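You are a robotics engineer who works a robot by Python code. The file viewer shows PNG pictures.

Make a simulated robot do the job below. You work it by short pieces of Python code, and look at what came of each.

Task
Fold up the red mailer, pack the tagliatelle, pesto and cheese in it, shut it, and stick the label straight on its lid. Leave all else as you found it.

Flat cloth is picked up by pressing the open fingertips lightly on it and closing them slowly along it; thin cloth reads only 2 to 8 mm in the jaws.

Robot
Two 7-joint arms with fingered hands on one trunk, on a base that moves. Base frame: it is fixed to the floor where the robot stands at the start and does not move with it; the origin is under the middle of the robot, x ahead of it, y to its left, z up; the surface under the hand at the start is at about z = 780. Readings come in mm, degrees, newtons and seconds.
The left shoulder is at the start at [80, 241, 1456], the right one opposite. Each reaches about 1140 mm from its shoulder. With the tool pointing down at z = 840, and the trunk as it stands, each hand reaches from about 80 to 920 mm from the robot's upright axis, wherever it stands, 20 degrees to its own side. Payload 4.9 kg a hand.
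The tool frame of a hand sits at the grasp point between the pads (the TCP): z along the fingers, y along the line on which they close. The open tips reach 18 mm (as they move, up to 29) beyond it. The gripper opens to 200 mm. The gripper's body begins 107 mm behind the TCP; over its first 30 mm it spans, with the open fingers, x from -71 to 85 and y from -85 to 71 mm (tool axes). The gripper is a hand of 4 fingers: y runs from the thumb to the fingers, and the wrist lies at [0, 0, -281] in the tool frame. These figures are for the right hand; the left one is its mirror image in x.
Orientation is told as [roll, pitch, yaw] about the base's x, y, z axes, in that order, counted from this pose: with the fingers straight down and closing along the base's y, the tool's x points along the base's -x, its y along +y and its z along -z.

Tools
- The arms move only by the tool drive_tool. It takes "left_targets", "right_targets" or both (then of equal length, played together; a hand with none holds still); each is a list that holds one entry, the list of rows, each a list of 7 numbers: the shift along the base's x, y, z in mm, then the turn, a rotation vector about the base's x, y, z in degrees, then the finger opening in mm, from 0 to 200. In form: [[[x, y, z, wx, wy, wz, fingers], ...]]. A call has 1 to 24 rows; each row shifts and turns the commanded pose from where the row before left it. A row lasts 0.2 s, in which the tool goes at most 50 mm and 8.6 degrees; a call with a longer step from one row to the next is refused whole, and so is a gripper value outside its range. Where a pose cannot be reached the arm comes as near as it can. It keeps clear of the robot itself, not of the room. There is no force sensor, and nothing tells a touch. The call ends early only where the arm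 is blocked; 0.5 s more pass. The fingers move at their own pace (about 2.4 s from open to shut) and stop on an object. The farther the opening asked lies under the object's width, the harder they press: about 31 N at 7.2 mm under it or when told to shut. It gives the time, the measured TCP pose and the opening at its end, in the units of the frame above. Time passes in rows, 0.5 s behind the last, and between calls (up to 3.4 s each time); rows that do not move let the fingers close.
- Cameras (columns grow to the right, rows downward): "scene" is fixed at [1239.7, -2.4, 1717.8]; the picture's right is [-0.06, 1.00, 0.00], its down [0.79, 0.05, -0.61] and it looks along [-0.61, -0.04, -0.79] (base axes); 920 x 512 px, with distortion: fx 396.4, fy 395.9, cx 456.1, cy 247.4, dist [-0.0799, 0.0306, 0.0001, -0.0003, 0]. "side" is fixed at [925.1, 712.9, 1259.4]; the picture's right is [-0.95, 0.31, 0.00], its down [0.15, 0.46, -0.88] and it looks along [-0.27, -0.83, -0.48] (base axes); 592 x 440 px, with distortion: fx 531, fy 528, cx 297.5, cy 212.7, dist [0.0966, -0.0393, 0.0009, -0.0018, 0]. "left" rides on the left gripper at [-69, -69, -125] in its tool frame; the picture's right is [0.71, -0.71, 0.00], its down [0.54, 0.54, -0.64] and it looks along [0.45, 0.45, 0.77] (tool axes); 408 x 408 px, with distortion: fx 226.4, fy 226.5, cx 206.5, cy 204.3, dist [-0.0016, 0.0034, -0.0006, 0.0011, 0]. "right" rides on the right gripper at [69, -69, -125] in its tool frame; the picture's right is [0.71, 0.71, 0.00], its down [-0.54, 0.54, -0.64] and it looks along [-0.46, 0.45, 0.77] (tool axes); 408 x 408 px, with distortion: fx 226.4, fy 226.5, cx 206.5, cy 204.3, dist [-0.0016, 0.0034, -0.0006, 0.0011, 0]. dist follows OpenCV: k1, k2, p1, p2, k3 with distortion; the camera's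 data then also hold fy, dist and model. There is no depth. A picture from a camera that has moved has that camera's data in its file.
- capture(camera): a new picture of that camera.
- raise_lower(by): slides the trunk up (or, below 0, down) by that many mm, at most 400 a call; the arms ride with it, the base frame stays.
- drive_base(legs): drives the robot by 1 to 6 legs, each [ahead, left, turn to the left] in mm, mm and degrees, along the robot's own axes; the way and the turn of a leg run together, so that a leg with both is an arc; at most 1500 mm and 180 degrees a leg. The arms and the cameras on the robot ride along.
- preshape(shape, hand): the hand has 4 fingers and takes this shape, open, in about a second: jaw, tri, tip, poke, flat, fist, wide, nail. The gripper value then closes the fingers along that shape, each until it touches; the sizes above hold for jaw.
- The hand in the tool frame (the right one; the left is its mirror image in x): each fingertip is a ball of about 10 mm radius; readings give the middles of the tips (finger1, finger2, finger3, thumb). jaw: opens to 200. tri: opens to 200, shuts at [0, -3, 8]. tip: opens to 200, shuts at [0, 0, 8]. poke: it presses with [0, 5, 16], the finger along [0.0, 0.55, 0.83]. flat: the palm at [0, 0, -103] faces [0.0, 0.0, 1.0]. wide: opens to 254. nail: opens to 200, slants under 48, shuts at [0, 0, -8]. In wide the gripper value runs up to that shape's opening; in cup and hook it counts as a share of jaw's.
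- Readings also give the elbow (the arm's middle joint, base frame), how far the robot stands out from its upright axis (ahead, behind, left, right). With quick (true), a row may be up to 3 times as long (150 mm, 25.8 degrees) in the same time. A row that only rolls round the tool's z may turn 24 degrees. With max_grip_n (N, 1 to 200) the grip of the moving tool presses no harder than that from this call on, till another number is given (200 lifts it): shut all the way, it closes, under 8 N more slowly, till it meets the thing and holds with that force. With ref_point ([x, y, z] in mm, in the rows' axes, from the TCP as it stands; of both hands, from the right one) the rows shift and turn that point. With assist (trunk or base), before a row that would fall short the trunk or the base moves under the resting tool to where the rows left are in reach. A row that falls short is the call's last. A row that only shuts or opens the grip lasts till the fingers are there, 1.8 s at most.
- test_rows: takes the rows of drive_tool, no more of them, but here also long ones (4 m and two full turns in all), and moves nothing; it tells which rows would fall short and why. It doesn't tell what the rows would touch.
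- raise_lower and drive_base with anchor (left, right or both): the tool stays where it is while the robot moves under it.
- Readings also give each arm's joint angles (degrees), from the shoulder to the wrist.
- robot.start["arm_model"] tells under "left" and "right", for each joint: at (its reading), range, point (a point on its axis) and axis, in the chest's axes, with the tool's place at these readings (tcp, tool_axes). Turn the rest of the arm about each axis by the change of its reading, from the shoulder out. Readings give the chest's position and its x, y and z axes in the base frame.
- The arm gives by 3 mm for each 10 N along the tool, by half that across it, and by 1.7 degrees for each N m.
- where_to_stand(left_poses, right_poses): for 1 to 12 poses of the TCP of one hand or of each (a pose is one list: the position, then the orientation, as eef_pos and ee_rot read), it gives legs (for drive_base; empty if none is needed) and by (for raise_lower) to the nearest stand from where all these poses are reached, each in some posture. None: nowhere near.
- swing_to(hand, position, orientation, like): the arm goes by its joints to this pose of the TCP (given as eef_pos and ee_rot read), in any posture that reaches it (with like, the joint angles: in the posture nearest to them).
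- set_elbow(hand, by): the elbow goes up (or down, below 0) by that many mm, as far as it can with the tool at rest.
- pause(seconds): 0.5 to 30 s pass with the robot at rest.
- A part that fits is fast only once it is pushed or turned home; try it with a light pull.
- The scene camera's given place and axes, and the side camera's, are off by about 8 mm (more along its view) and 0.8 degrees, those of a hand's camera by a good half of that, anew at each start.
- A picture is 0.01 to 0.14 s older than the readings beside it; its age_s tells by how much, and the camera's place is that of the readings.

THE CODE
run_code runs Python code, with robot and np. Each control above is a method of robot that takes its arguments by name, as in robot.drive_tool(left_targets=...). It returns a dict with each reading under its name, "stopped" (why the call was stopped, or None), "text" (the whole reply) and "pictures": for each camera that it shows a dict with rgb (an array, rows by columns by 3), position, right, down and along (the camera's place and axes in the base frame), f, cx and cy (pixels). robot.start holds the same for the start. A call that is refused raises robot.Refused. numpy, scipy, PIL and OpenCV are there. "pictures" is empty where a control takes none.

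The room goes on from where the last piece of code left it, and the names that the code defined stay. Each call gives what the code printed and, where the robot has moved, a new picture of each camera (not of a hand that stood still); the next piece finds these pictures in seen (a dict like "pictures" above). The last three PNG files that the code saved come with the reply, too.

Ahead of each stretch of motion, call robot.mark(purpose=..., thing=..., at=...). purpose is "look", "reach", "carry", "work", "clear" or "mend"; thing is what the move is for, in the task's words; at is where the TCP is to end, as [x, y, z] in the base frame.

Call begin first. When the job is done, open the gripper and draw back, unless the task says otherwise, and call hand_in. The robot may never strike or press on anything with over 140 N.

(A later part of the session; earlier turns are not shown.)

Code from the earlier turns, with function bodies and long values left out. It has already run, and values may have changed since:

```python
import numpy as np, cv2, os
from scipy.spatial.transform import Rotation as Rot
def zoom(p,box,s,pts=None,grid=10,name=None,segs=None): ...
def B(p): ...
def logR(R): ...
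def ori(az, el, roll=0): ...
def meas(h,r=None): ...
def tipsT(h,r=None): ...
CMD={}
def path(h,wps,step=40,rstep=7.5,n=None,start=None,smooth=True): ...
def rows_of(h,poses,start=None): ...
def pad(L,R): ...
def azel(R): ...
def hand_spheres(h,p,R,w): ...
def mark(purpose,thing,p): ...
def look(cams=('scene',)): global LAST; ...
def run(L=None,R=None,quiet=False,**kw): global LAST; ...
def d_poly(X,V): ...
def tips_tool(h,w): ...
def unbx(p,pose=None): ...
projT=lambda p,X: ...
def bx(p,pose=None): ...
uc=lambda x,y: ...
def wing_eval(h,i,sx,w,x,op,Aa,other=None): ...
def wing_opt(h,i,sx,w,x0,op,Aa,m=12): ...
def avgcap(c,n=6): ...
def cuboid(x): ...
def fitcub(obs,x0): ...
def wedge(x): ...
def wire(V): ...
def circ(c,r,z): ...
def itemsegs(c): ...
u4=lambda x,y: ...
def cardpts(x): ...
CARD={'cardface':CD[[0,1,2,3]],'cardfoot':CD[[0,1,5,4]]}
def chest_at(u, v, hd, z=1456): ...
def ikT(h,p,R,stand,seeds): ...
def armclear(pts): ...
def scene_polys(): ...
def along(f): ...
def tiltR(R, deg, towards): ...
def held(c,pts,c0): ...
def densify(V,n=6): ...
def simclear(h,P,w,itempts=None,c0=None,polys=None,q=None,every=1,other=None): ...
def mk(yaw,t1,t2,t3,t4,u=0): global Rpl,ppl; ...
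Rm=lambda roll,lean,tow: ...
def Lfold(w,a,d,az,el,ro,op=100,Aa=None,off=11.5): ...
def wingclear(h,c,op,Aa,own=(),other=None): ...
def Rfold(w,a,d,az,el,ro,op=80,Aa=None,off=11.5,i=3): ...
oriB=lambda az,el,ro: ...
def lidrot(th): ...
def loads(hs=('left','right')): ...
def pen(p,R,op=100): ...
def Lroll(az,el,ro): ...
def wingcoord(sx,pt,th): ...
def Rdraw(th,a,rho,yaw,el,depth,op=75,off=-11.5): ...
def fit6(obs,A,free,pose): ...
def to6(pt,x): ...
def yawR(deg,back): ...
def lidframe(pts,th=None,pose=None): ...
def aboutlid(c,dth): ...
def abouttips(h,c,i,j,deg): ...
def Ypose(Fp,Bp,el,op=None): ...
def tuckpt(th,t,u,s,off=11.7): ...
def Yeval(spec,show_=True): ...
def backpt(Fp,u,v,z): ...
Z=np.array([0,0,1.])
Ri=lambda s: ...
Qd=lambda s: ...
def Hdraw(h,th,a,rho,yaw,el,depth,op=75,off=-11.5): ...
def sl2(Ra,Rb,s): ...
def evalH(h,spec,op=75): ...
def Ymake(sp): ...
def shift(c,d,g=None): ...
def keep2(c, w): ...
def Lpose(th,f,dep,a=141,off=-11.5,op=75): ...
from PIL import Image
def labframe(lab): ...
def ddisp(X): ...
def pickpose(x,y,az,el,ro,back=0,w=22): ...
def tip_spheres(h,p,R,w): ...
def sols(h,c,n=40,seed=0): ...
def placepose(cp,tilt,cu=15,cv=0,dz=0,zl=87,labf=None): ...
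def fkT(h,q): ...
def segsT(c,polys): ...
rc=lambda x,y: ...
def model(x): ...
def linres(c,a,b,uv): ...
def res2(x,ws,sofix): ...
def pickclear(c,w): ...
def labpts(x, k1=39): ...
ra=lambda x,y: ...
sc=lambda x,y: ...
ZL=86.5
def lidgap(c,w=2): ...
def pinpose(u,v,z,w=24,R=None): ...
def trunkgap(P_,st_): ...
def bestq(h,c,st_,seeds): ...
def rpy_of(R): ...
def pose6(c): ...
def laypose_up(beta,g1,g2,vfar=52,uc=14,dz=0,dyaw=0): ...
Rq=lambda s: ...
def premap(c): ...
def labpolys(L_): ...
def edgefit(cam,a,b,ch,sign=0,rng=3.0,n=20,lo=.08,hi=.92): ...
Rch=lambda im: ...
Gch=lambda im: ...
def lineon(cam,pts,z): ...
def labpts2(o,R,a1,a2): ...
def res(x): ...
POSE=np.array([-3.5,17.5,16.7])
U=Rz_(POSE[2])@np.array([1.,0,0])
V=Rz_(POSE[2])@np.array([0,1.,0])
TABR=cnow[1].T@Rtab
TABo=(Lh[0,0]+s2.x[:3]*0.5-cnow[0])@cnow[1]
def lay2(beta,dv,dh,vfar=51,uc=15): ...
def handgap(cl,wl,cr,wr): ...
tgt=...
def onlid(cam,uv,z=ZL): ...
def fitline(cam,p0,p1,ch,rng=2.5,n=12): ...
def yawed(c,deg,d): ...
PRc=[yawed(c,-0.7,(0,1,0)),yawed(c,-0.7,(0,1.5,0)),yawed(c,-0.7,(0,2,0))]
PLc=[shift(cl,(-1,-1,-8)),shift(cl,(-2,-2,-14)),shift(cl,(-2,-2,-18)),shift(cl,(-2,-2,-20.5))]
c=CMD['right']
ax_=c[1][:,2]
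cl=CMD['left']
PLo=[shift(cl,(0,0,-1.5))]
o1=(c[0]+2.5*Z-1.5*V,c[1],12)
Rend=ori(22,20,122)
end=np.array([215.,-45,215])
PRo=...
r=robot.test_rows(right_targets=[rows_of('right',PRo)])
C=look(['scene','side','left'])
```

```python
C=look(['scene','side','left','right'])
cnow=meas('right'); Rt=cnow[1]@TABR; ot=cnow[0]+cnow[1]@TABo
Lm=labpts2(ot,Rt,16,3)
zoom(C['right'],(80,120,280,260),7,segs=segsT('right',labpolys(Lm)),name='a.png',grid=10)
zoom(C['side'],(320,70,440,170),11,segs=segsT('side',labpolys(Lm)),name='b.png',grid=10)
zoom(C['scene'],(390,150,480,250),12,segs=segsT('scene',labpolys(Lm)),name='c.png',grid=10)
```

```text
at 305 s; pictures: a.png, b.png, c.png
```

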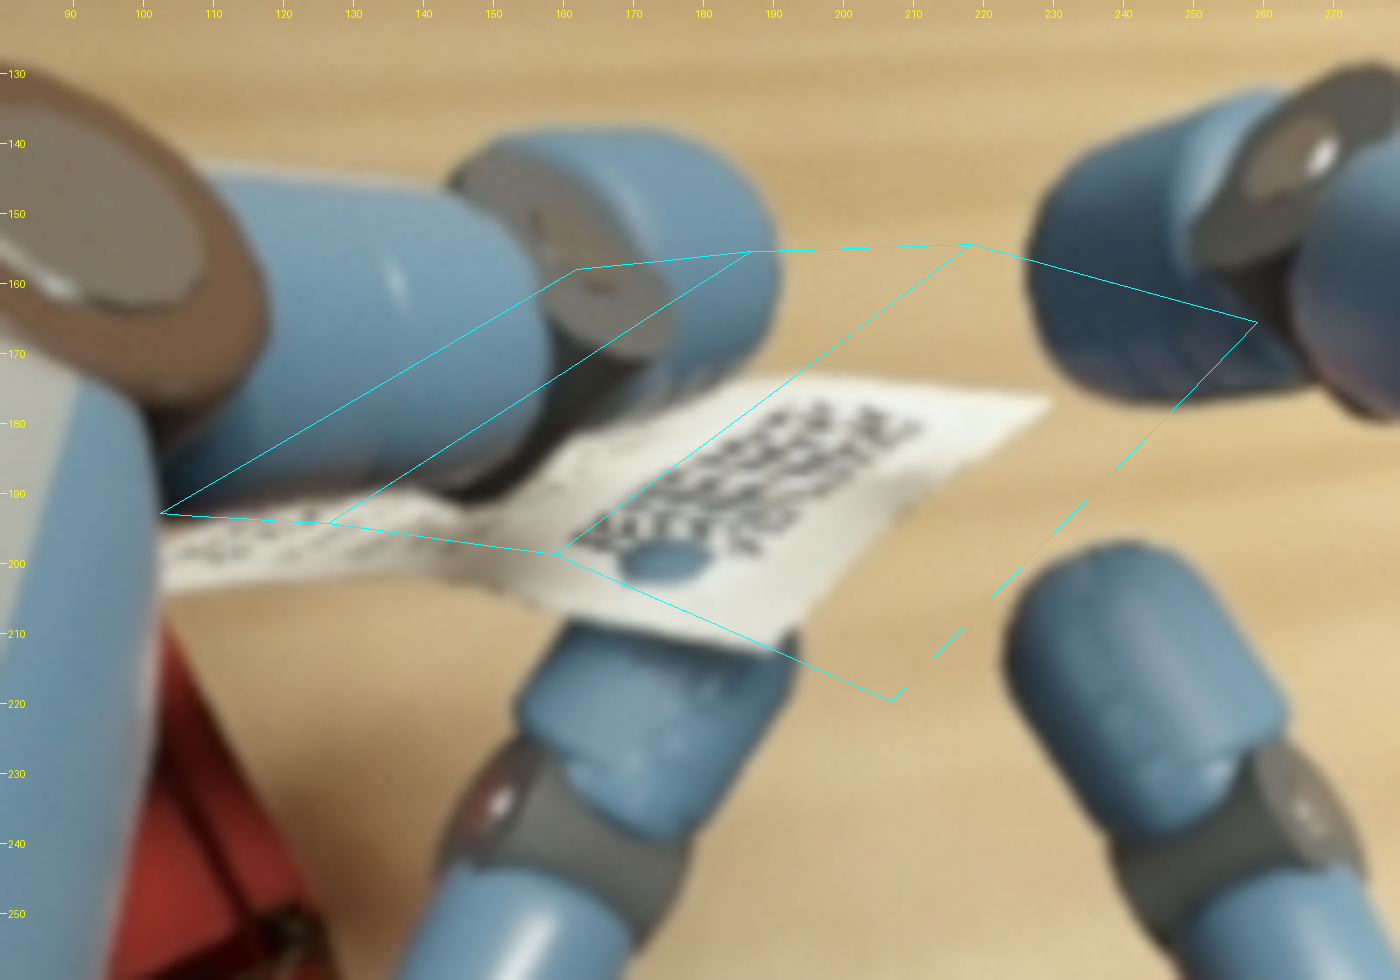

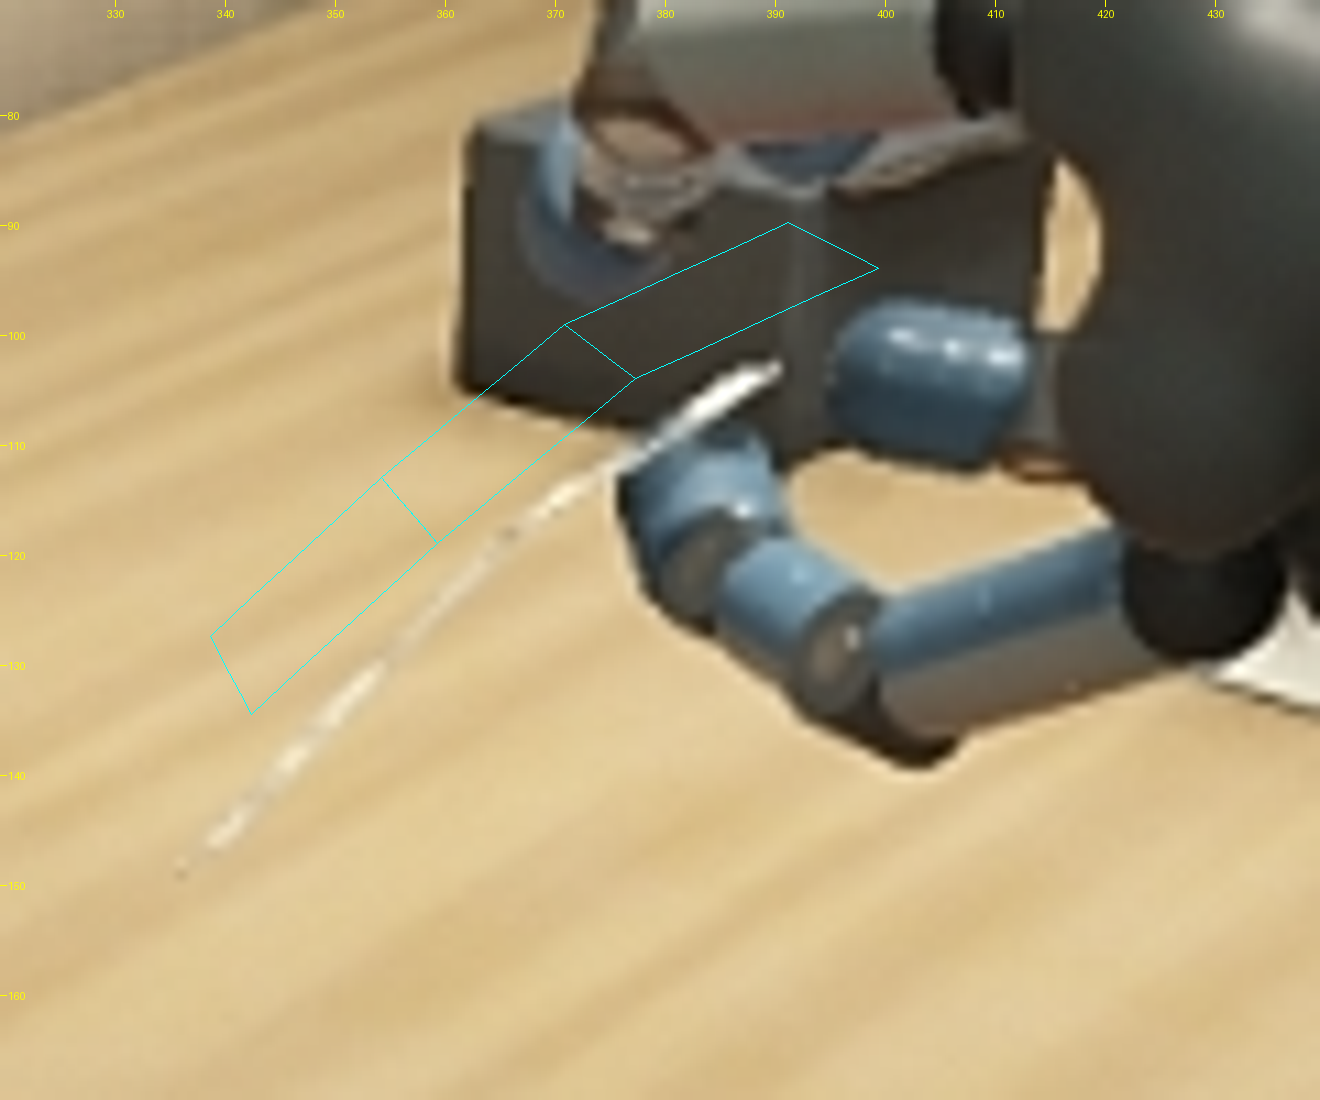

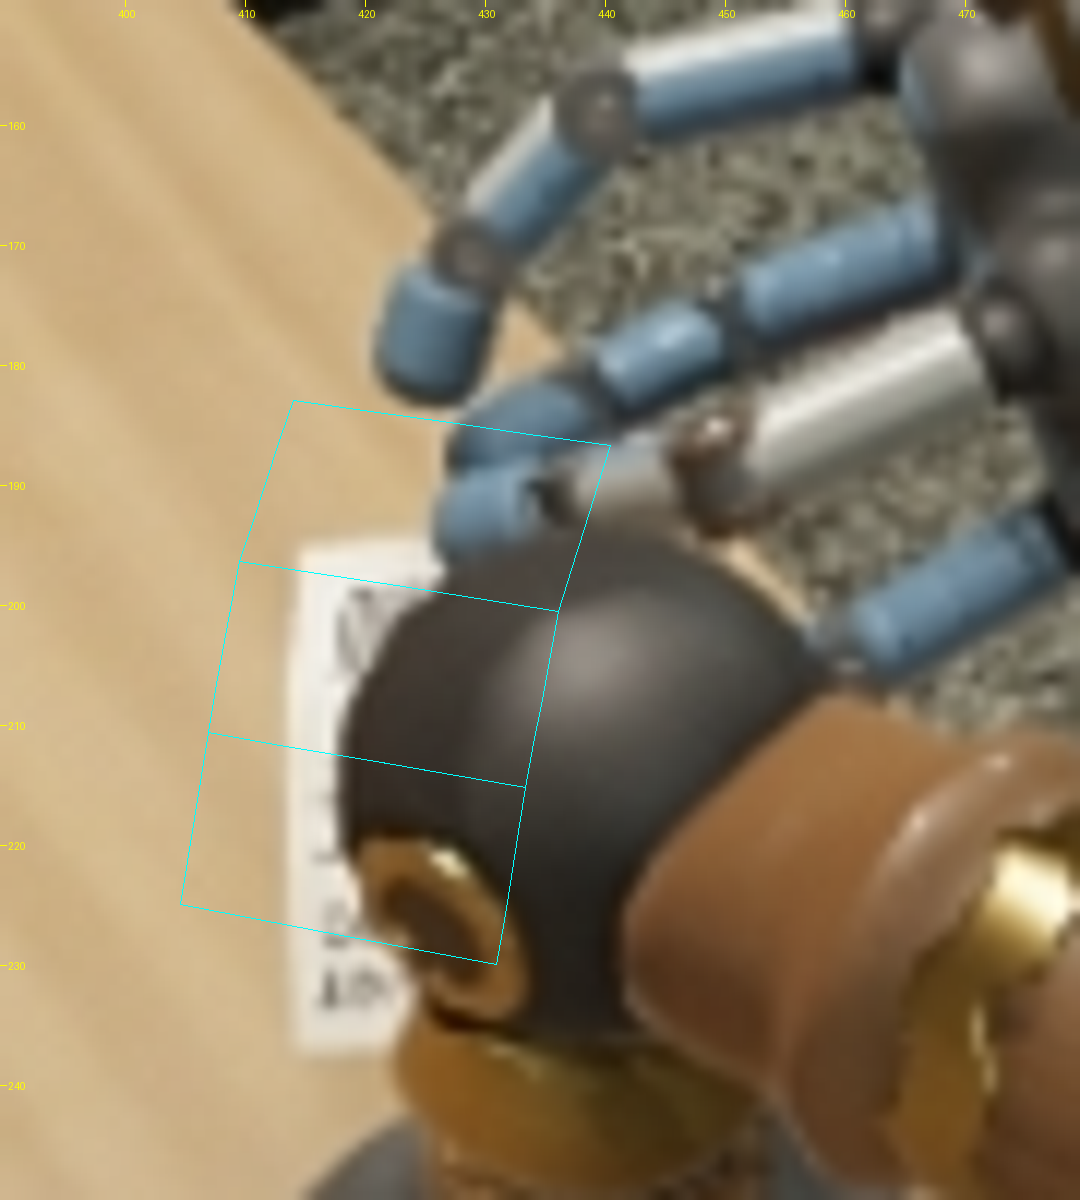

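```python
print(TABo,TABR,POSE,ZL)
print(CMD)
C=look(['scene','side','left','right'])
```

```text
[ -1.07  -0.05 -17.73] [[ 0.39 -0.61  0.69]
 [ 0.4  -0.57 -0.72]
 [ 0.83  0.55  0.02]] [-3.5 17.5 16.7] 86.5
{'left': (array([ -0.91,  71.52, 100.5 ]), array([[ 0.47,  0.88,  0.  ],
       [ 0.88, -0.47,  0.  ],
       [ 0.  ,  0.  , -1.  ]]), 34), 'right': (array([215., -45., 215.]), array([[ 0.6 ,  0.72,  0.35],
       [ 0.07, -0.49,  0.87],
       [ 0.8 , -0.5 , -0.34]]), 40)}
at 305 s; pictures: none, as the robot has not moved
```

```python
C=look(['scene','side','left','right'])
def hcat(ims,name):
    w=sum(i.width for i in ims); h=max(i.height for i in ims); o=Image.new('RGB',(w,h)); x=0
    for i in ims: o.paste(i,(x,0)); x+=i.width
    o.save(name)
zoom(C['scene'],(340,150,640,400),4.5,name='a.png',grid=20)
zoom(C['side'],(0,0,592,440),2.3,name='b.png',grid=20)
hcat([zoom(C[c],(0,0,408,408),2.2,grid=50) for c in('left','right')],'c.png')
loads()
```

```text
left err [-1.3  0.8  2.6] rot [ 0.5 -0.1 -0.1] box tips [[-1.5, 33.7, 95.1], [35.8, 33.1, 94.5], [36.7, 71.1, 94.6], [-2.1, 70.7, 95.8]] defl [[0.8, 0.0, -0.2], [-0.2, -0.2, 0.5], [0.3, 0.5, 0.7], [-0.5, 0.4, -0.6]]
right err [-1.  -4.1  0.1] rot [-0.3 -0.  -0.3] box tips [[211.9, -123.9, 235.3], [210.3, -140.5, 198.0], [175.2, -116.7, 188.7], [177.7, -99.4, 227.7]] defl [[-0.6, 0.8, 0.2], [0.4, -0.4, 0.1], [-0.3, -1.0, -0.1], [0.4, -0.7, 0.4]]
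at 305 s; pictures: a.png, b.png, c.png
```

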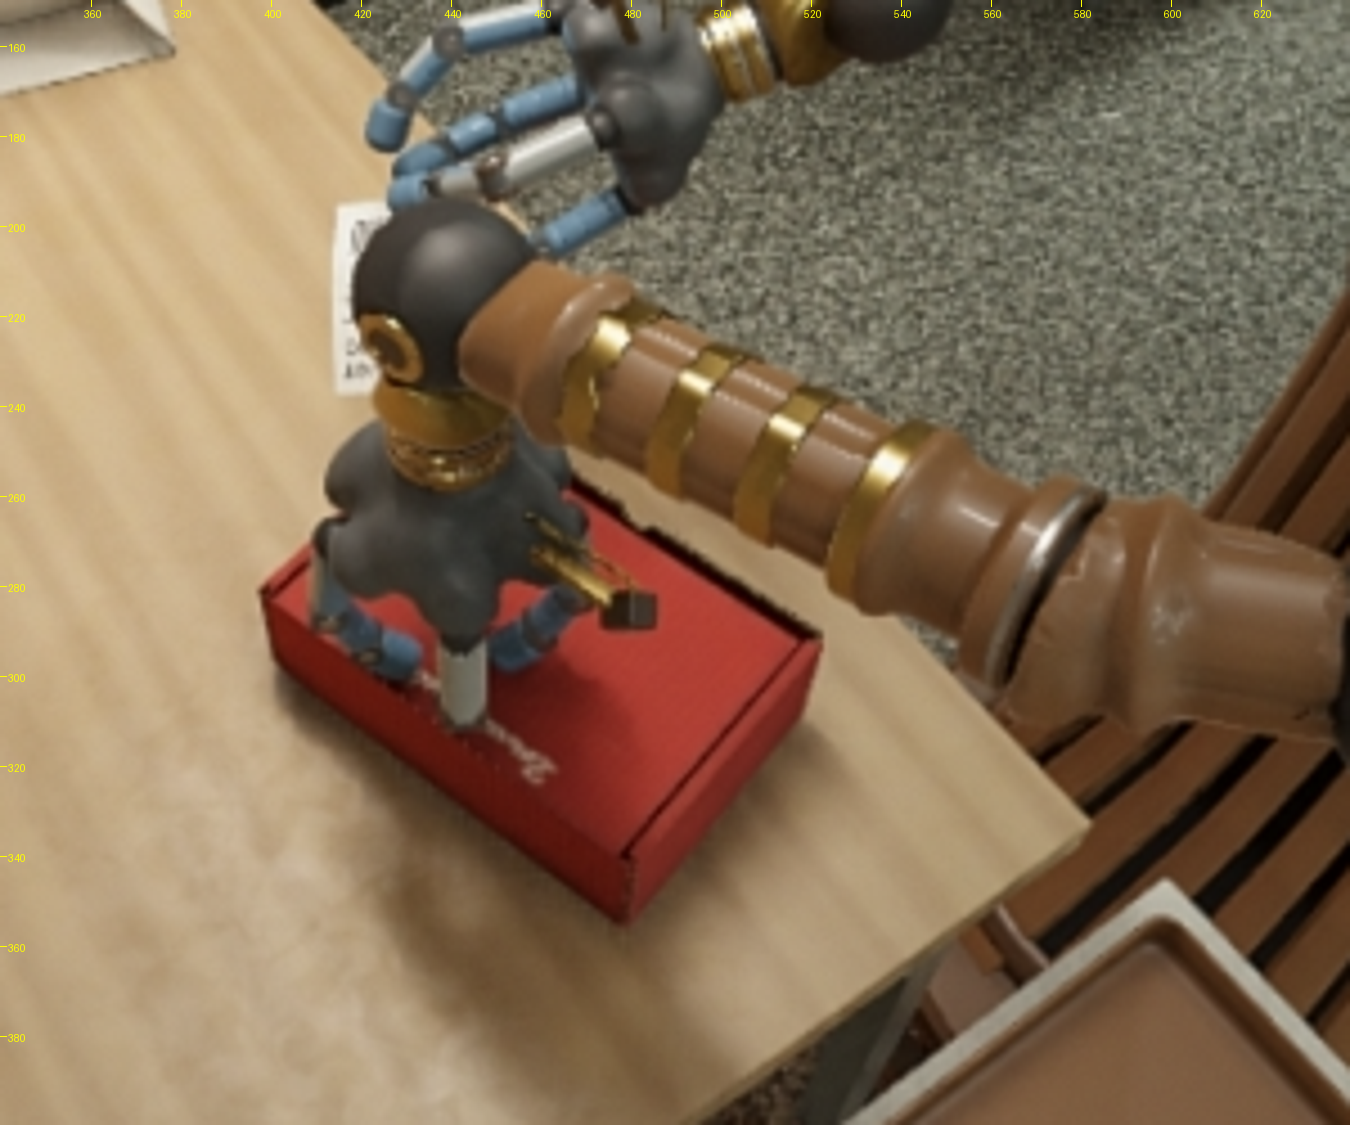

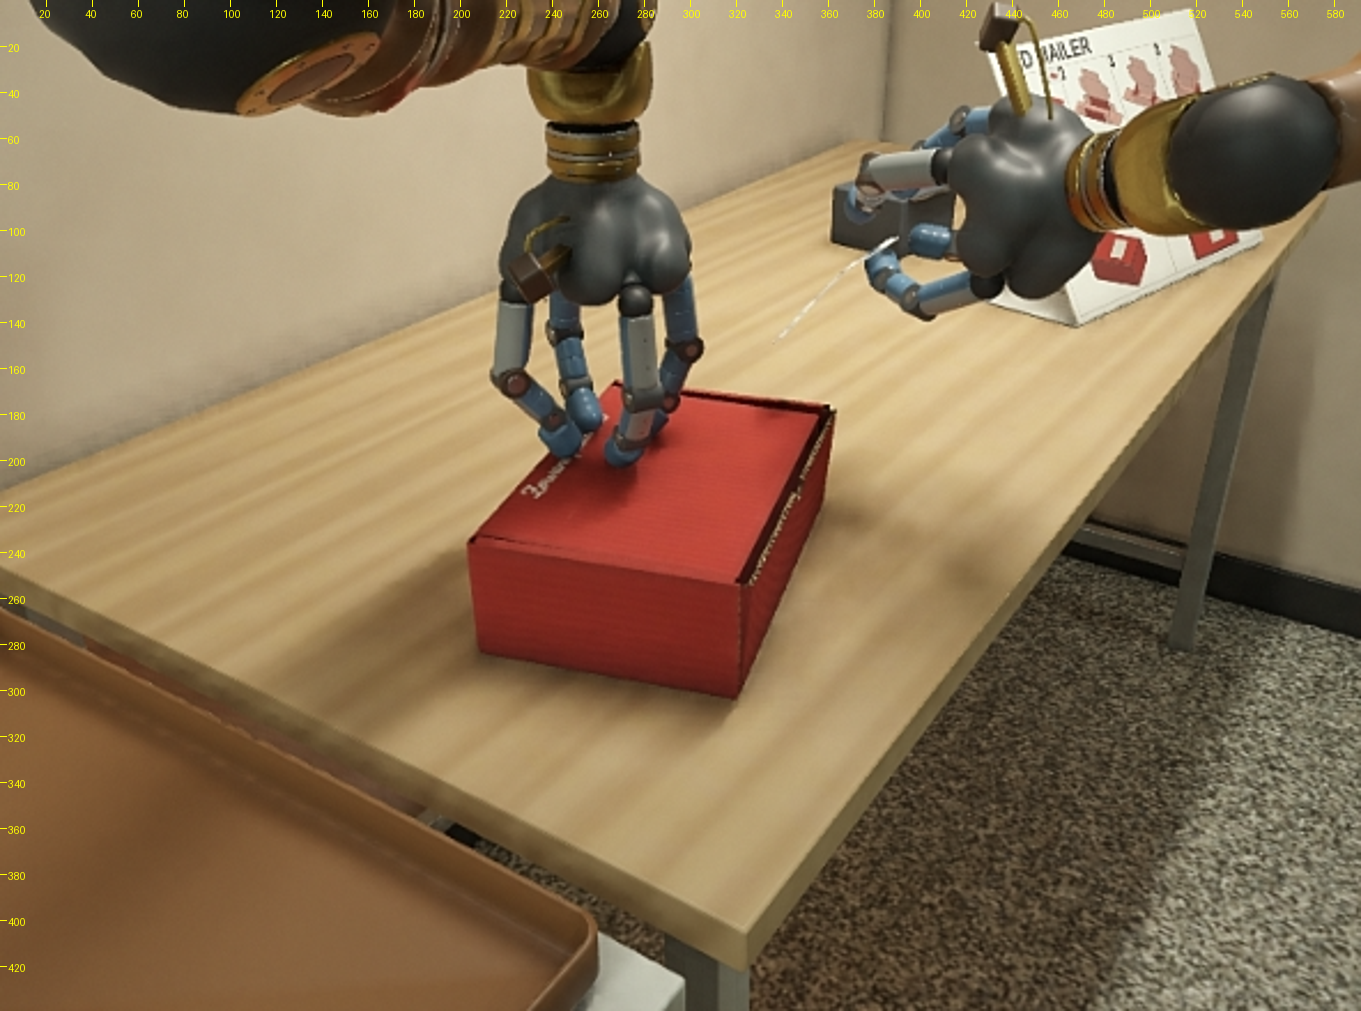

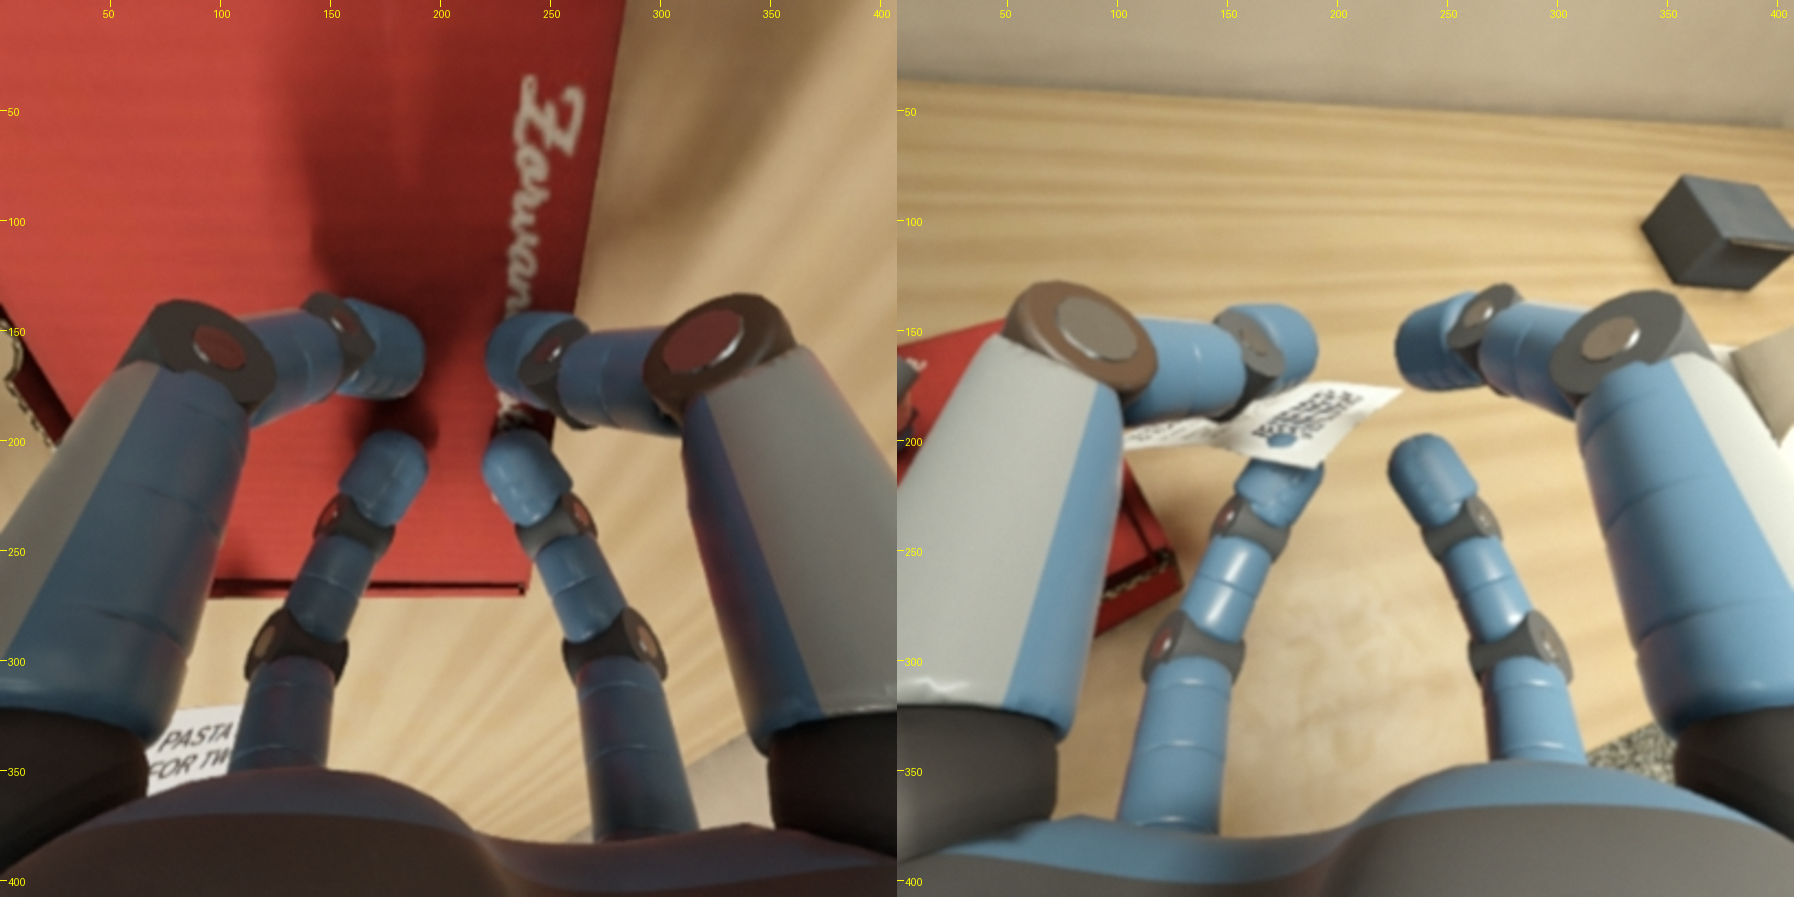

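```python
C={c:avgcap(c,5) for c in ['scene','side','left','right']}
zoom(C['right'],(90,150,250,230),9,name='a.png',grid=10)
hcat([zoom(C['side'],(320,85,410,165),9,grid=10),zoom(C['scene'],(400,175,460,255),9,grid=10)],'b.png')
zoom(C['left'],(50,305,130,375),10,name='c.png',grid=10)
```

```text
at 305 s; pictures: a.png, b.png, c.png
```

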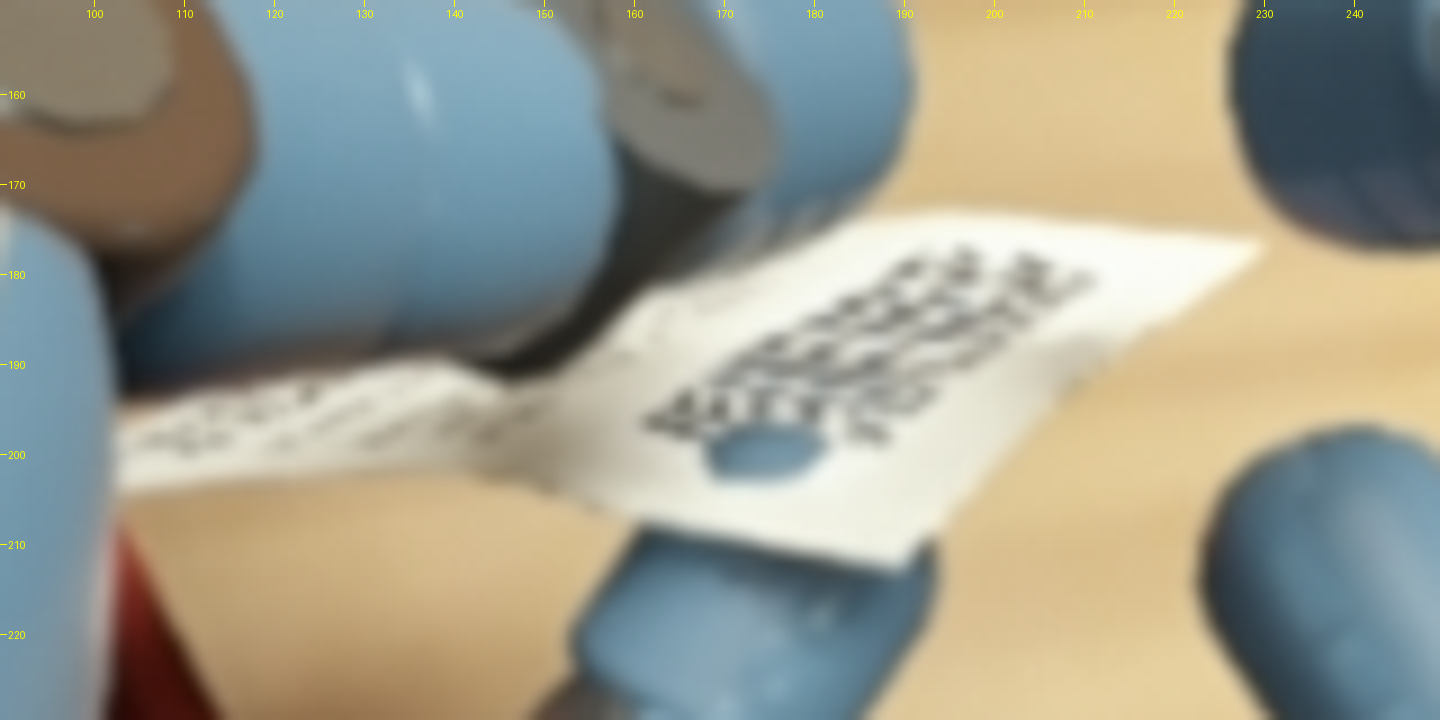

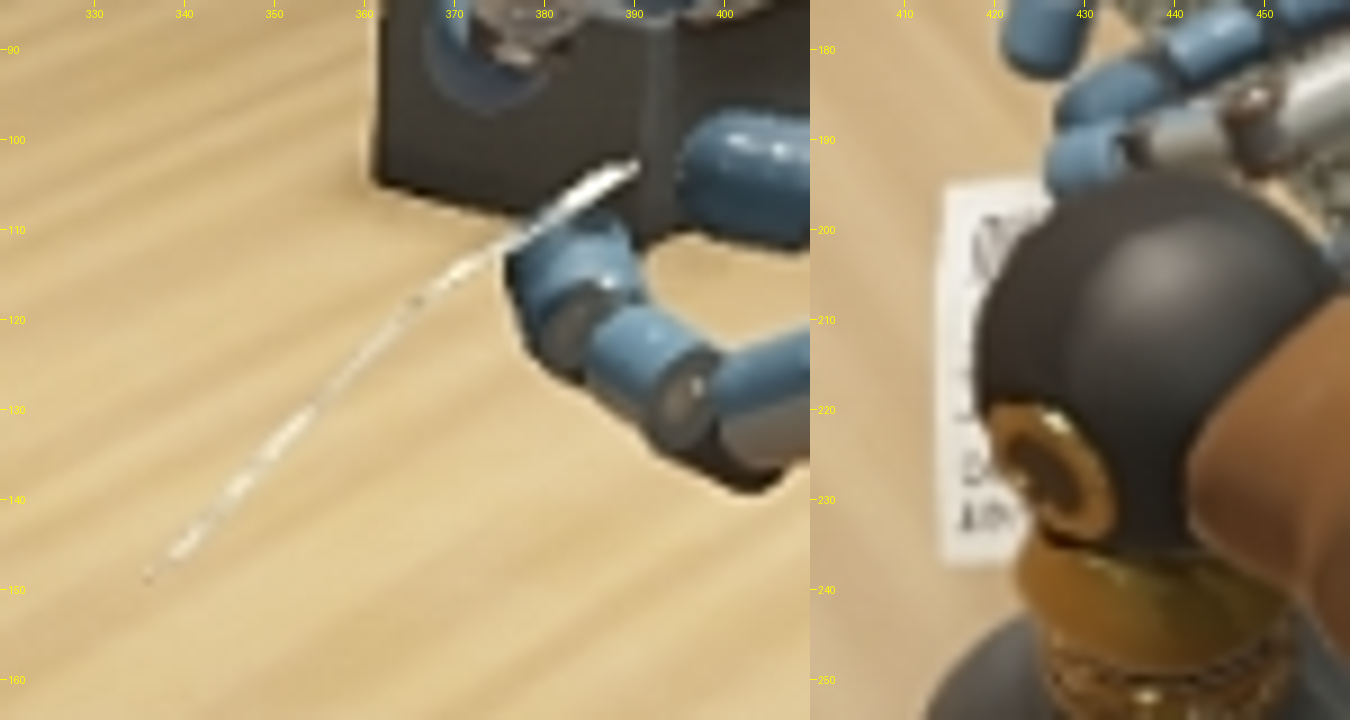

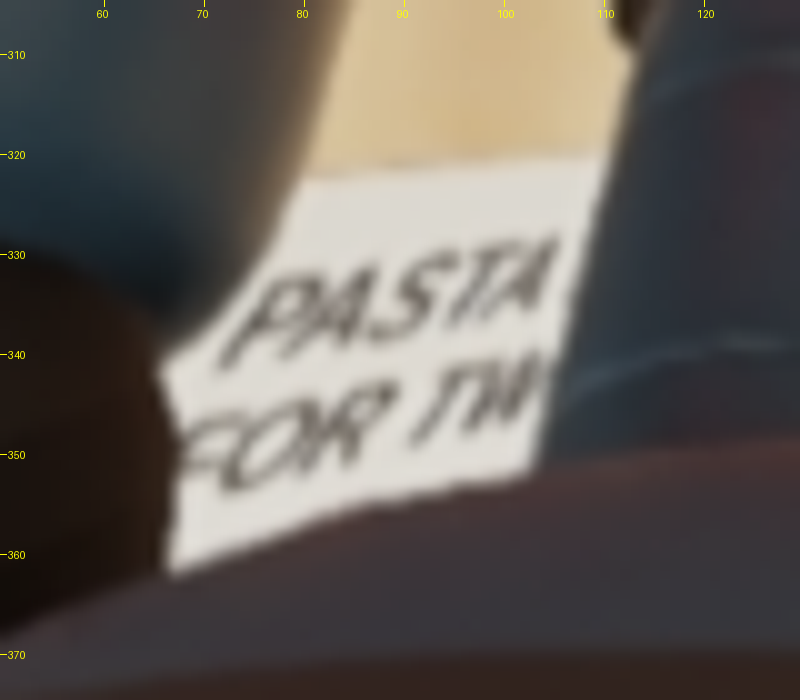

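```python
from scipy.optimize import least_squares
cr=meas('right')
o0=cr[0]+cr[1]@TABo; Rl0=cr[1]@TABR
def dline(p,a,b):
    d=(b-a)/np.linalg.norm(b-a); return (p-a)@[-d[1],d[0]]
def resid(x,wr=1.0):
    o=o0+x[:3]; R=Rot.from_rotvec(np.radians(x[3:6])).as_matrix()@Rl0
    L_=labpts2(o,R,x[6],x[7]); r=[]
    pr=lambda c,p: np.squeeze(projT(C[c],p))
    for ij,uv in(((0,0),(190,213)),((0,1),(230.3,176.3)),((1,0),(142,202)),((1,1),(194,172.8))): r+=list(wr*(pr('right',L_[ij])-uv))
    r.append(wr*dline(np.array([103,204.3]),pr('right',L_[1,0]),pr('right',L_[2,0])))
    for ij,uv in(((0,1),(414.5,195)),((3,1),(414.2,237.5))): r+=list(1.5*(pr('scene',L_[ij])-uv))
    r.append(2*dline(np.array([422,237.3]),pr('scene',L_[3,0]),pr('scene',L_[3,1])))
    r.append(2*dline(np.array([425,194.3]),pr('scene',L_[0,0]),pr('scene',L_[0,1])))
    for uv in((80,322.5),(110,320)): r.append(.7*dline(np.array(uv,float),pr('left',L_[3,0]),pr('left',L_[3,1])))
    for uv,i in(((360,123.5),1),((345,139),2),((380,109),0)):
        for j in(0,1): r.append(.7*dline(np.array(uv,float),pr('side',L_[i,j]),pr('side',L_[i+1,j])))
    r+= [0.1*(x[6]-10),0.1*(x[7]-3)]
    return np.array(r)
s=least_squares(resid,[0,0,-15,0,0,0,10,3]); print(s.x.round(1),resid(s.x).round(1))
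x=s.x; oN=o0+x[:3]; RN=Rot.from_rotvec(np.radians(x[3:6])).as_matrix()@Rl0; Lf=labpts2(oN,RN,x[6],x[7])
print('tips in tab frame',((tipsT('right')-oN)@RN).round(1))
print('old tips (w=2) in tab frame',((tips_tool('right',2)-TABo)@TABR).round(1))
print('rot in tab frame',np.degrees(logR(Rl0.T@RN)).round(1))
print(unbx(Lf.reshape(-1,3)).round(0))
zoom(C['right'],(60,130,260,250),7,name='a.png',grid=10,segs=segsT('right',labpolys(Lf)))
hcat([zoom(C['side'],(320,85,410,165),9,grid=10,segs=segsT('side',labpolys(Lf))),zoom(C['scene'],(400,175,460,255),9,grid=10,segs=segsT('scene',labpolys(Lf)))],'b.png')
```

```text
[ -6.2  11.5 -10.5 -12.9   8.7   3.8  13.1   8.9] [-0.4 -0.4  0.2  1.6  0.4  0.5 -0.4  0.2  0.4 -1.1  0.1 -0.6  0.1  0.  -0.7 -0.   0.3 -0.4 -1.3  0.6 -1.  -1.4 -0.8  0.3  0.6]
tips in tab frame [[ 21.3 -27.4  27.8]
 [ 30.5 -22.4 -11.7]
 [ 11.7  16.7 -11.2]
 [  2.7  11.1  30.1]]
old tips (w=2) in tab frame [[26.1  6.8  8.9]
 [26.2  7.3 -6.6]
 [17.6 20.3 -6.3]
 [17.5 19.8  9.2]]
rot in tab frame [-6.3 12.1  8.4]
[[ 175. -126.  210.]
 [ 242. -102.  177.]
 [ 156.  -97.  192.]
 [ 223.  -73.  160.]
 [ 136.  -74.  169.]
 [ 203.  -50.  136.]
 [ 116.  -55.  141.]
 [ 183.  -31.  109.]]
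at 305 s; pictures: a.png, b.png
```

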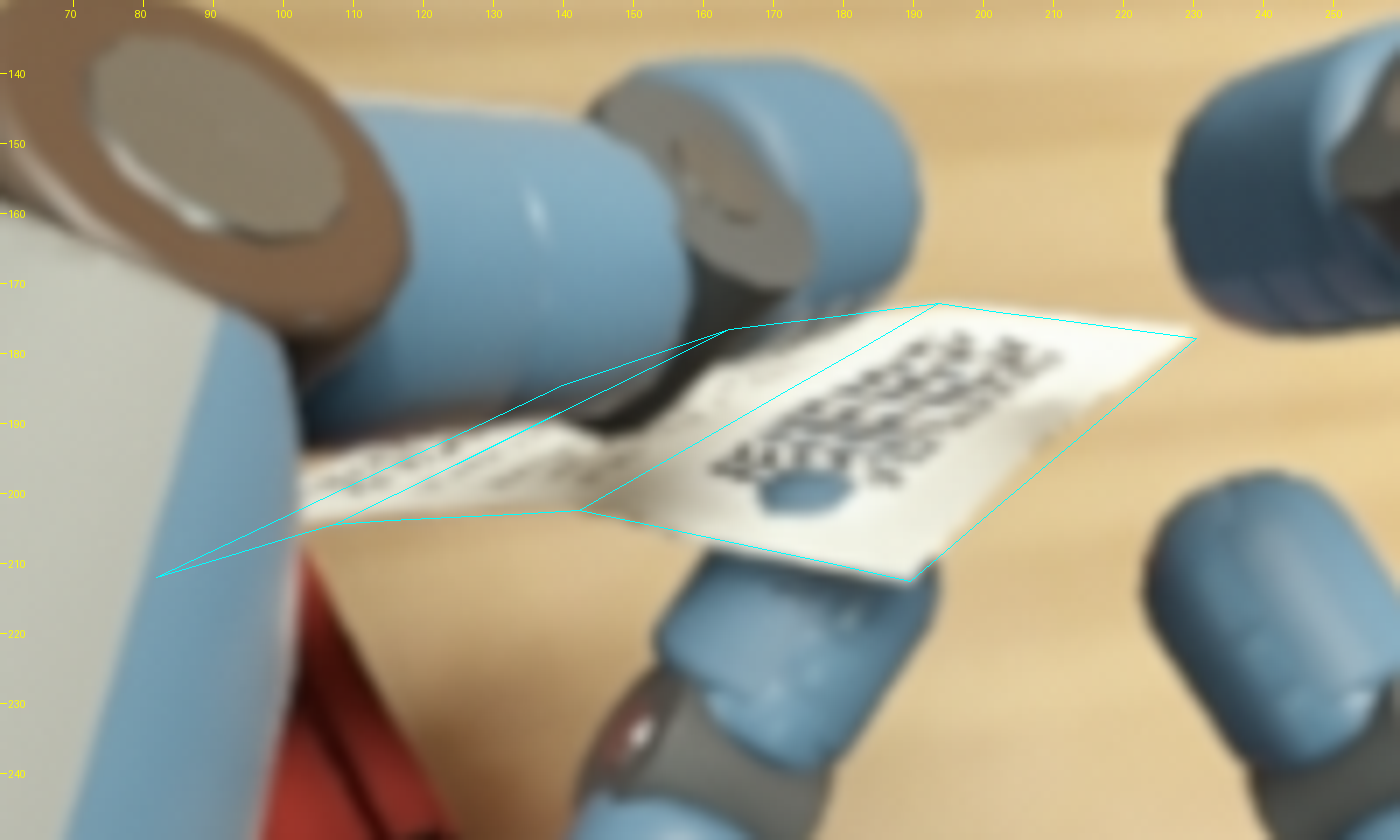

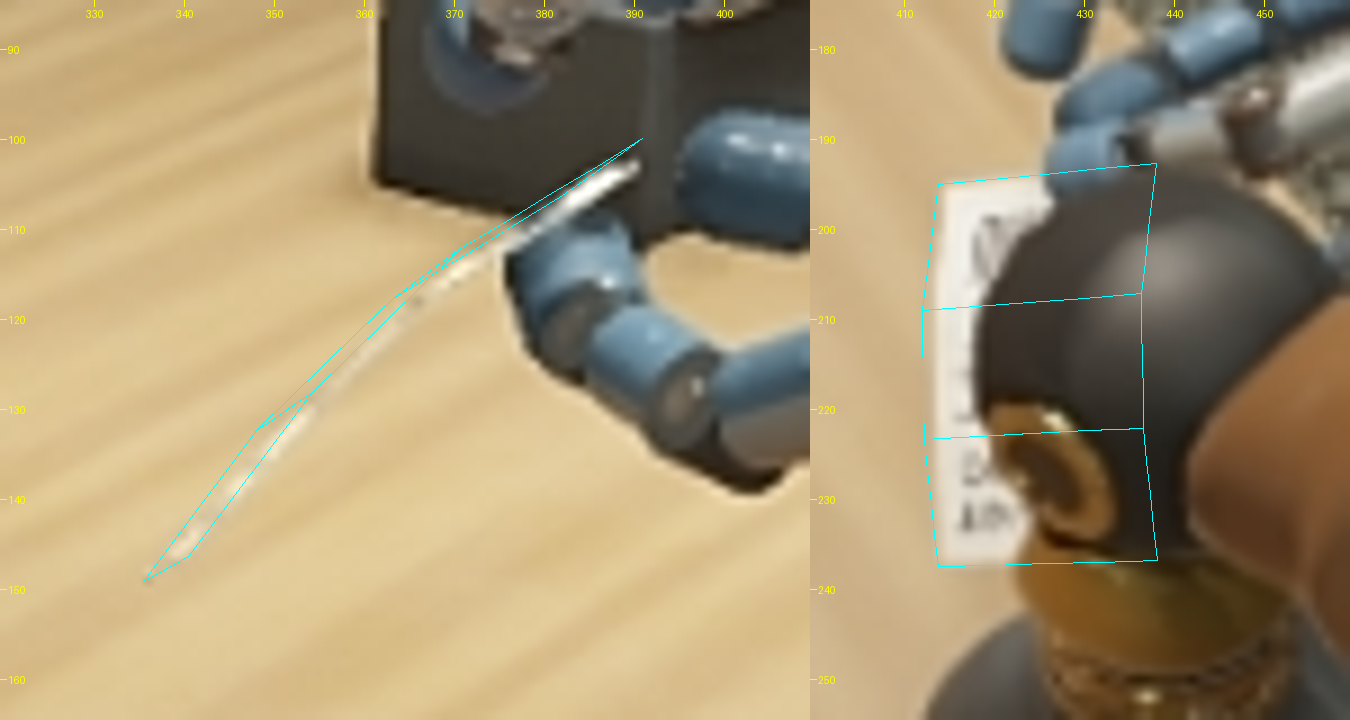

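```python
TABo_old,TABR_old=TABo.copy(),TABR.copy()
Rt41=cr[1].T@RN; tip41=(tipsT('right')[2]-cr[0])@cr[1]; rel=((oN-cr[0])@cr[1]-tip41)@Rt41
print(np.degrees(logR(Rt41@TABR_old.T)).round(1),rel.round(1))
def inhand(w):
    Q=Rot.from_euler('y',0.46*(41-w),degrees=True).as_matrix(); R=Q@Rt41
    return tips_tool('right',w)[2]+R@rel,R
o13,R13=inhand(13); print(np.degrees(logR(TABR_old.T@R13)).round(1),o13.round(1),TABo_old.round(1))
print(((tips_tool('right',13)-o13)@R13).round(1))
TABo,TABR=o13,R13
for a in[(25,95,78),(34,95,61),(42,99,52),(48,102,46)]:
    c=lay2(*a); print(a,unbx(c[0]).round(0),np.round(azel(c[1]),0),lidgap(c,13))
cL=lay2(48,102,46)
Rv=oriB(90,90,45)
def tiltL(deg): return Rot.from_rotvec(-np.radians(deg)*U).as_matrix()@Rv   # + : wrist leans to the back
for tl in(-7,0,10,20,30):
    for w in(0,10,24):
        R=tiltL(tl); tp=tips_tool('left',w)@R.T; i=np.argsort(tp[:,2])[:2]; m=tp[i].mean(0)
        for v in(34,40):
            if tl==0: m=tp.mean(0)
            p=bx((15,v,ZL+9))-m
            print(tl,w,v,handgap((p,R),w,cL,13),unbx(p+tp).round(0)[:,1:].tolist())
```

```text
[ -4.1 -15.4   1.6] [-11.7 -16.7  11.2]
[-0.8  4.9 -0.8] [-2.1 -4.  -9.9] [ -1.1  -0.  -17.7]
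[[ 22.7  -3.6  12.4]
 [ 24.9  -2.5 -10.9]
 [ 11.7  16.7 -11.2]
 [  9.5  15.7  12. ]]
(25, 95, 78) [-13. -42. 163.] [ 39.   8. 114.] 25.3
(34, 95, 61) [-13. -42. 146.] [ 41.  13. 106.] 10.6
(42, 99, 52) [-13. -47. 137.] [43. 18. 99.] 4.4
(48, 102, 46) [-13. -50. 131.] [44. 20. 93.] 1.0
-7 0 34 (14, 34, 54) [[34.0, 95.0], [34.0, 95.0], [48.0, 97.0], [48.0, 97.0]]
-7 0 40 (19, 34, 54) [[40.0, 95.0], [40.0, 95.0], [54.0, 97.0], [54.0, 97.0]]
-7 10 34 (12, 34, 54) [[34.0, 95.0], [34.0, 95.0], [55.0, 98.0], [55.0, 98.0]]
-7 10 40 (17, 34, 54) [[40.0, 95.0], [40.0, 95.0], [61.0, 98.0], [61.0, 98.0]]
-7 24 34 (10, 34, 54) [[34.0, 95.0], [34.0, 95.0], [65.0, 99.0], [65.0, 99.0]]
-7 24 40 (15, 34, 54) [[40.0, 95.0], [40.0, 95.0], [71.0, 99.0], [71.0, 99.0]]
0 0 34 (15, 34, 54) [[27.0, 95.0], [27.0, 95.0], [41.0, 95.0], [41.0, 95.0]]
0 0 40 (20, 34, 54) [[33.0, 95.0], [33.0, 95.0], [47.0, 95.0], [47.0, 95.0]]
0 10 34 (10, 34, 54) [[23.0, 95.0], [23.0, 95.0], [45.0, 95.0], [45.0, 95.0]]
0 10 40 (15, 34, 54) [[29.0, 95.0], [29.0, 95.0], [51.0, 95.0], [51.0, 95.0]]
0 24 34 (4, 34, 54) [[18.0, 95.0], [18.0, 95.0], [50.0, 95.0], [50.0, 95.0]]
0 24 40 (9, 34, 54) [[24.0, 95.0], [24.0, 95.0], [56.0, 95.0], [56.0, 95.0]]
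10 0 34 (19, 34, 54) [[20.0, 98.0], [20.0, 98.0], [34.0, 95.0], [34.0, 95.0]]
10 0 40 (24, 34, 54) [[26.0, 98.0], [26.0, 98.0], [40.0, 95.0], [40.0, 95.0]]
10 10 34 (12, 36, 57) [[13.0, 99.0], [13.0, 99.0], [34.0, 95.0], [34.0, 96.0]]
10 10 40 (17, 35, 54) [[19.0, 99.0], [19.0, 99.0], [40.0, 95.0], [40.0, 96.0]]
10 24 34 (2, 37, 57) [[3.0, 101.0], [3.0, 101.0], [34.0, 95.0], [34.0, 95.0]]
10 24 40 (8, 36, 54) [[9.0, 101.0], [9.0, 101.0], [40.0, 95.0], [40.0, 95.0]]
20 0 34 (28, 37, 58) [[21.0, 100.0], [21.0, 100.0], [34.0, 95.0], [34.0, 95.0]]
20 0 40 (33, 37, 57) [[27.0, 100.0], [27.0, 100.0], [40.0, 95.0], [40.0, 95.0]]
20 10 34 (20, 38, 58) [[14.0, 103.0], [14.0, 103.0], [34.0, 95.0], [34.0, 95.0]]
20 10 40 (26, 38, 58) [[20.0, 103.0], [20.0, 103.0], [40.0, 95.0], [40.0, 95.0]]
20 24 34 (10, 38, 57) [[5.0, 106.0], [5.0, 106.0], [34.0, 95.0], [34.0, 95.0]]
20 24 40 (16, 38, 57) [[11.0, 106.0], [11.0, 106.0], [40.0, 95.0], [40.0, 95.0]]
30 0 34 (33, 39, 59) [[22.0, 103.0], [22.0, 103.0], [34.0, 95.0], [34.0, 95.0]]
30 0 40 (39, 39, 59) [[28.0, 103.0], [28.0, 103.0], [40.0, 95.0], [40.0, 95.0]]
30 10 34 (26, 39, 59) [[16.0, 106.0], [16.0, 106.0], [34.0, 95.0], [34.0, 95.0]]
30 10 40 (32, 39, 58) [[22.0, 106.0], [22.0, 106.0], [40.0, 95.0], [40.0, 95.0]]
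30 24 34 (16, 39, 58) [[7.0, 111.0], [7.0, 111.0], [34.0, 95.0], [34.0, 95.0]]
30 24 40 (22, 39, 57) [[13.0, 111.0], [13.0, 111.0], [40.0, 95.0], [40.0, 95.0]]
at 305 s; pictures: none, as the robot has not moved
```

```python
preL=pinpose(15,60,148,w=8)
hov=lay2(25,95,82)
c0=CMD['right']
mid=(c0[0]*.55+hov[0]*.45+np.array([0,-12,22]),sl2(c0[1],hov[1],.55),12)
PR=path('right',[(mid[0],mid[1],12,35),(hov[0],hov[1],12,30)])
PL=path('left',[(preL[0],preL[1],8,22)],n=3)
PL,PR=pad(PL,PR)
for i,(l,r) in enumerate(zip(PL,PR)):
    out=[]
    for w in(41,12):
        o,R=inhand(w); L_=labpts2(r[0]+r[1]@o,r[1]@R,13,4); Lb=unbx(L_.reshape(-1,3))
        SL=hand_spheres('left',l[0],l[1],20); g=min((d_poly(SL[:,:3],P_)-SL[:,3]).min() for P_ in labpolys(L_).values())
        out+=[Lb[6:].round(0).tolist(),round(g),lidgap(r,w),handgap(l,20,r,w)[0]]
    print(i,out)
t=robot.test_rows(left_targets=[rows_of('left',PL)],right_targets=[rows_of('right',PR)]); print(t['text'][:600])
```

```text
0 [[[92.0, -39.0, 141.0], [161.0, -17.0, 111.0]], 58, np.float64(85.2), 95, [[116.0, -30.0, 154.0], [191.0, -13.0, 139.0]], 64, np.float64(97.5), 107]
1 [[[69.0, -27.0, 139.0], [140.0, -9.0, 112.0]], 52, np.float64(82.0), 75, [[92.0, -19.0, 153.0], [168.0, -7.0, 141.0]], 50, np.float64(93.8), 87]
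2 [[[47.0, -16.0, 137.0], [120.0, -1.0, 113.0]], 48, np.float64(75.9), 66, [[70.0, -9.0, 152.0], [147.0, 0.0, 143.0]], 43, np.float64(88.0), 78]
3 [[[25.0, -6.0, 134.0], [99.0, 8.0, 112.0]], 41, np.float64(70.0), 56, [[48.0, 0.0, 150.0], [126.0, 8.0, 143.0]], 28, np.float64(82.4), 69]
4 [[[5.0, 6.0, 126.0], [80.0, 18.0, 107.0]], 35, np.float64(60.8), 50, [[27.0, 11.0, 143.0], [105.0, 17.0, 138.0]], 22, np.float64(73.2), 61]
5 [[[-14.0, 19.0, 115.0], [61.0, 29.0, 97.0]], 32, np.float64(48.7), 38, [[9.0, 24.0, 132.0], [86.0, 27.0, 129.0]], 17, np.float64(61.2), 51]
6 [[[-31.0, 33.0, 101.0], [45.0, 41.0, 85.0]], 32, np.float64(33.8), 23, [[-8.0, 37.0, 118.0], [70.0, 39.0, 117.0]], 17, np.float64(46.4), 35]
7 [[[-45.0, 47.0, 85.0], [31.0, 53.0, 71.0]], 34, np.float64(16.9), 18, [[-23.0, 51.0, 103.0], [55.0, 51.0, 104.0]], 19, np.float64(29.7), 28]
every row is in reach
left fingertips at the last pose, as now bent (base frame): [[750.0, -32.0, 928.0], [728.0, -63.0, 928.0], [759.0, -85.0, 928.0], [781.0, -54.0, 928.0]]
right fingertips at the last pose, as now bent (base frame): [[676.0, 14.0, 973.0], [661.0, 20.0, 935.0], [700.0, 21.0, 921.0], [715.0, 16.0, 959.0]]
at 305 s; pictures: scene, side
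```

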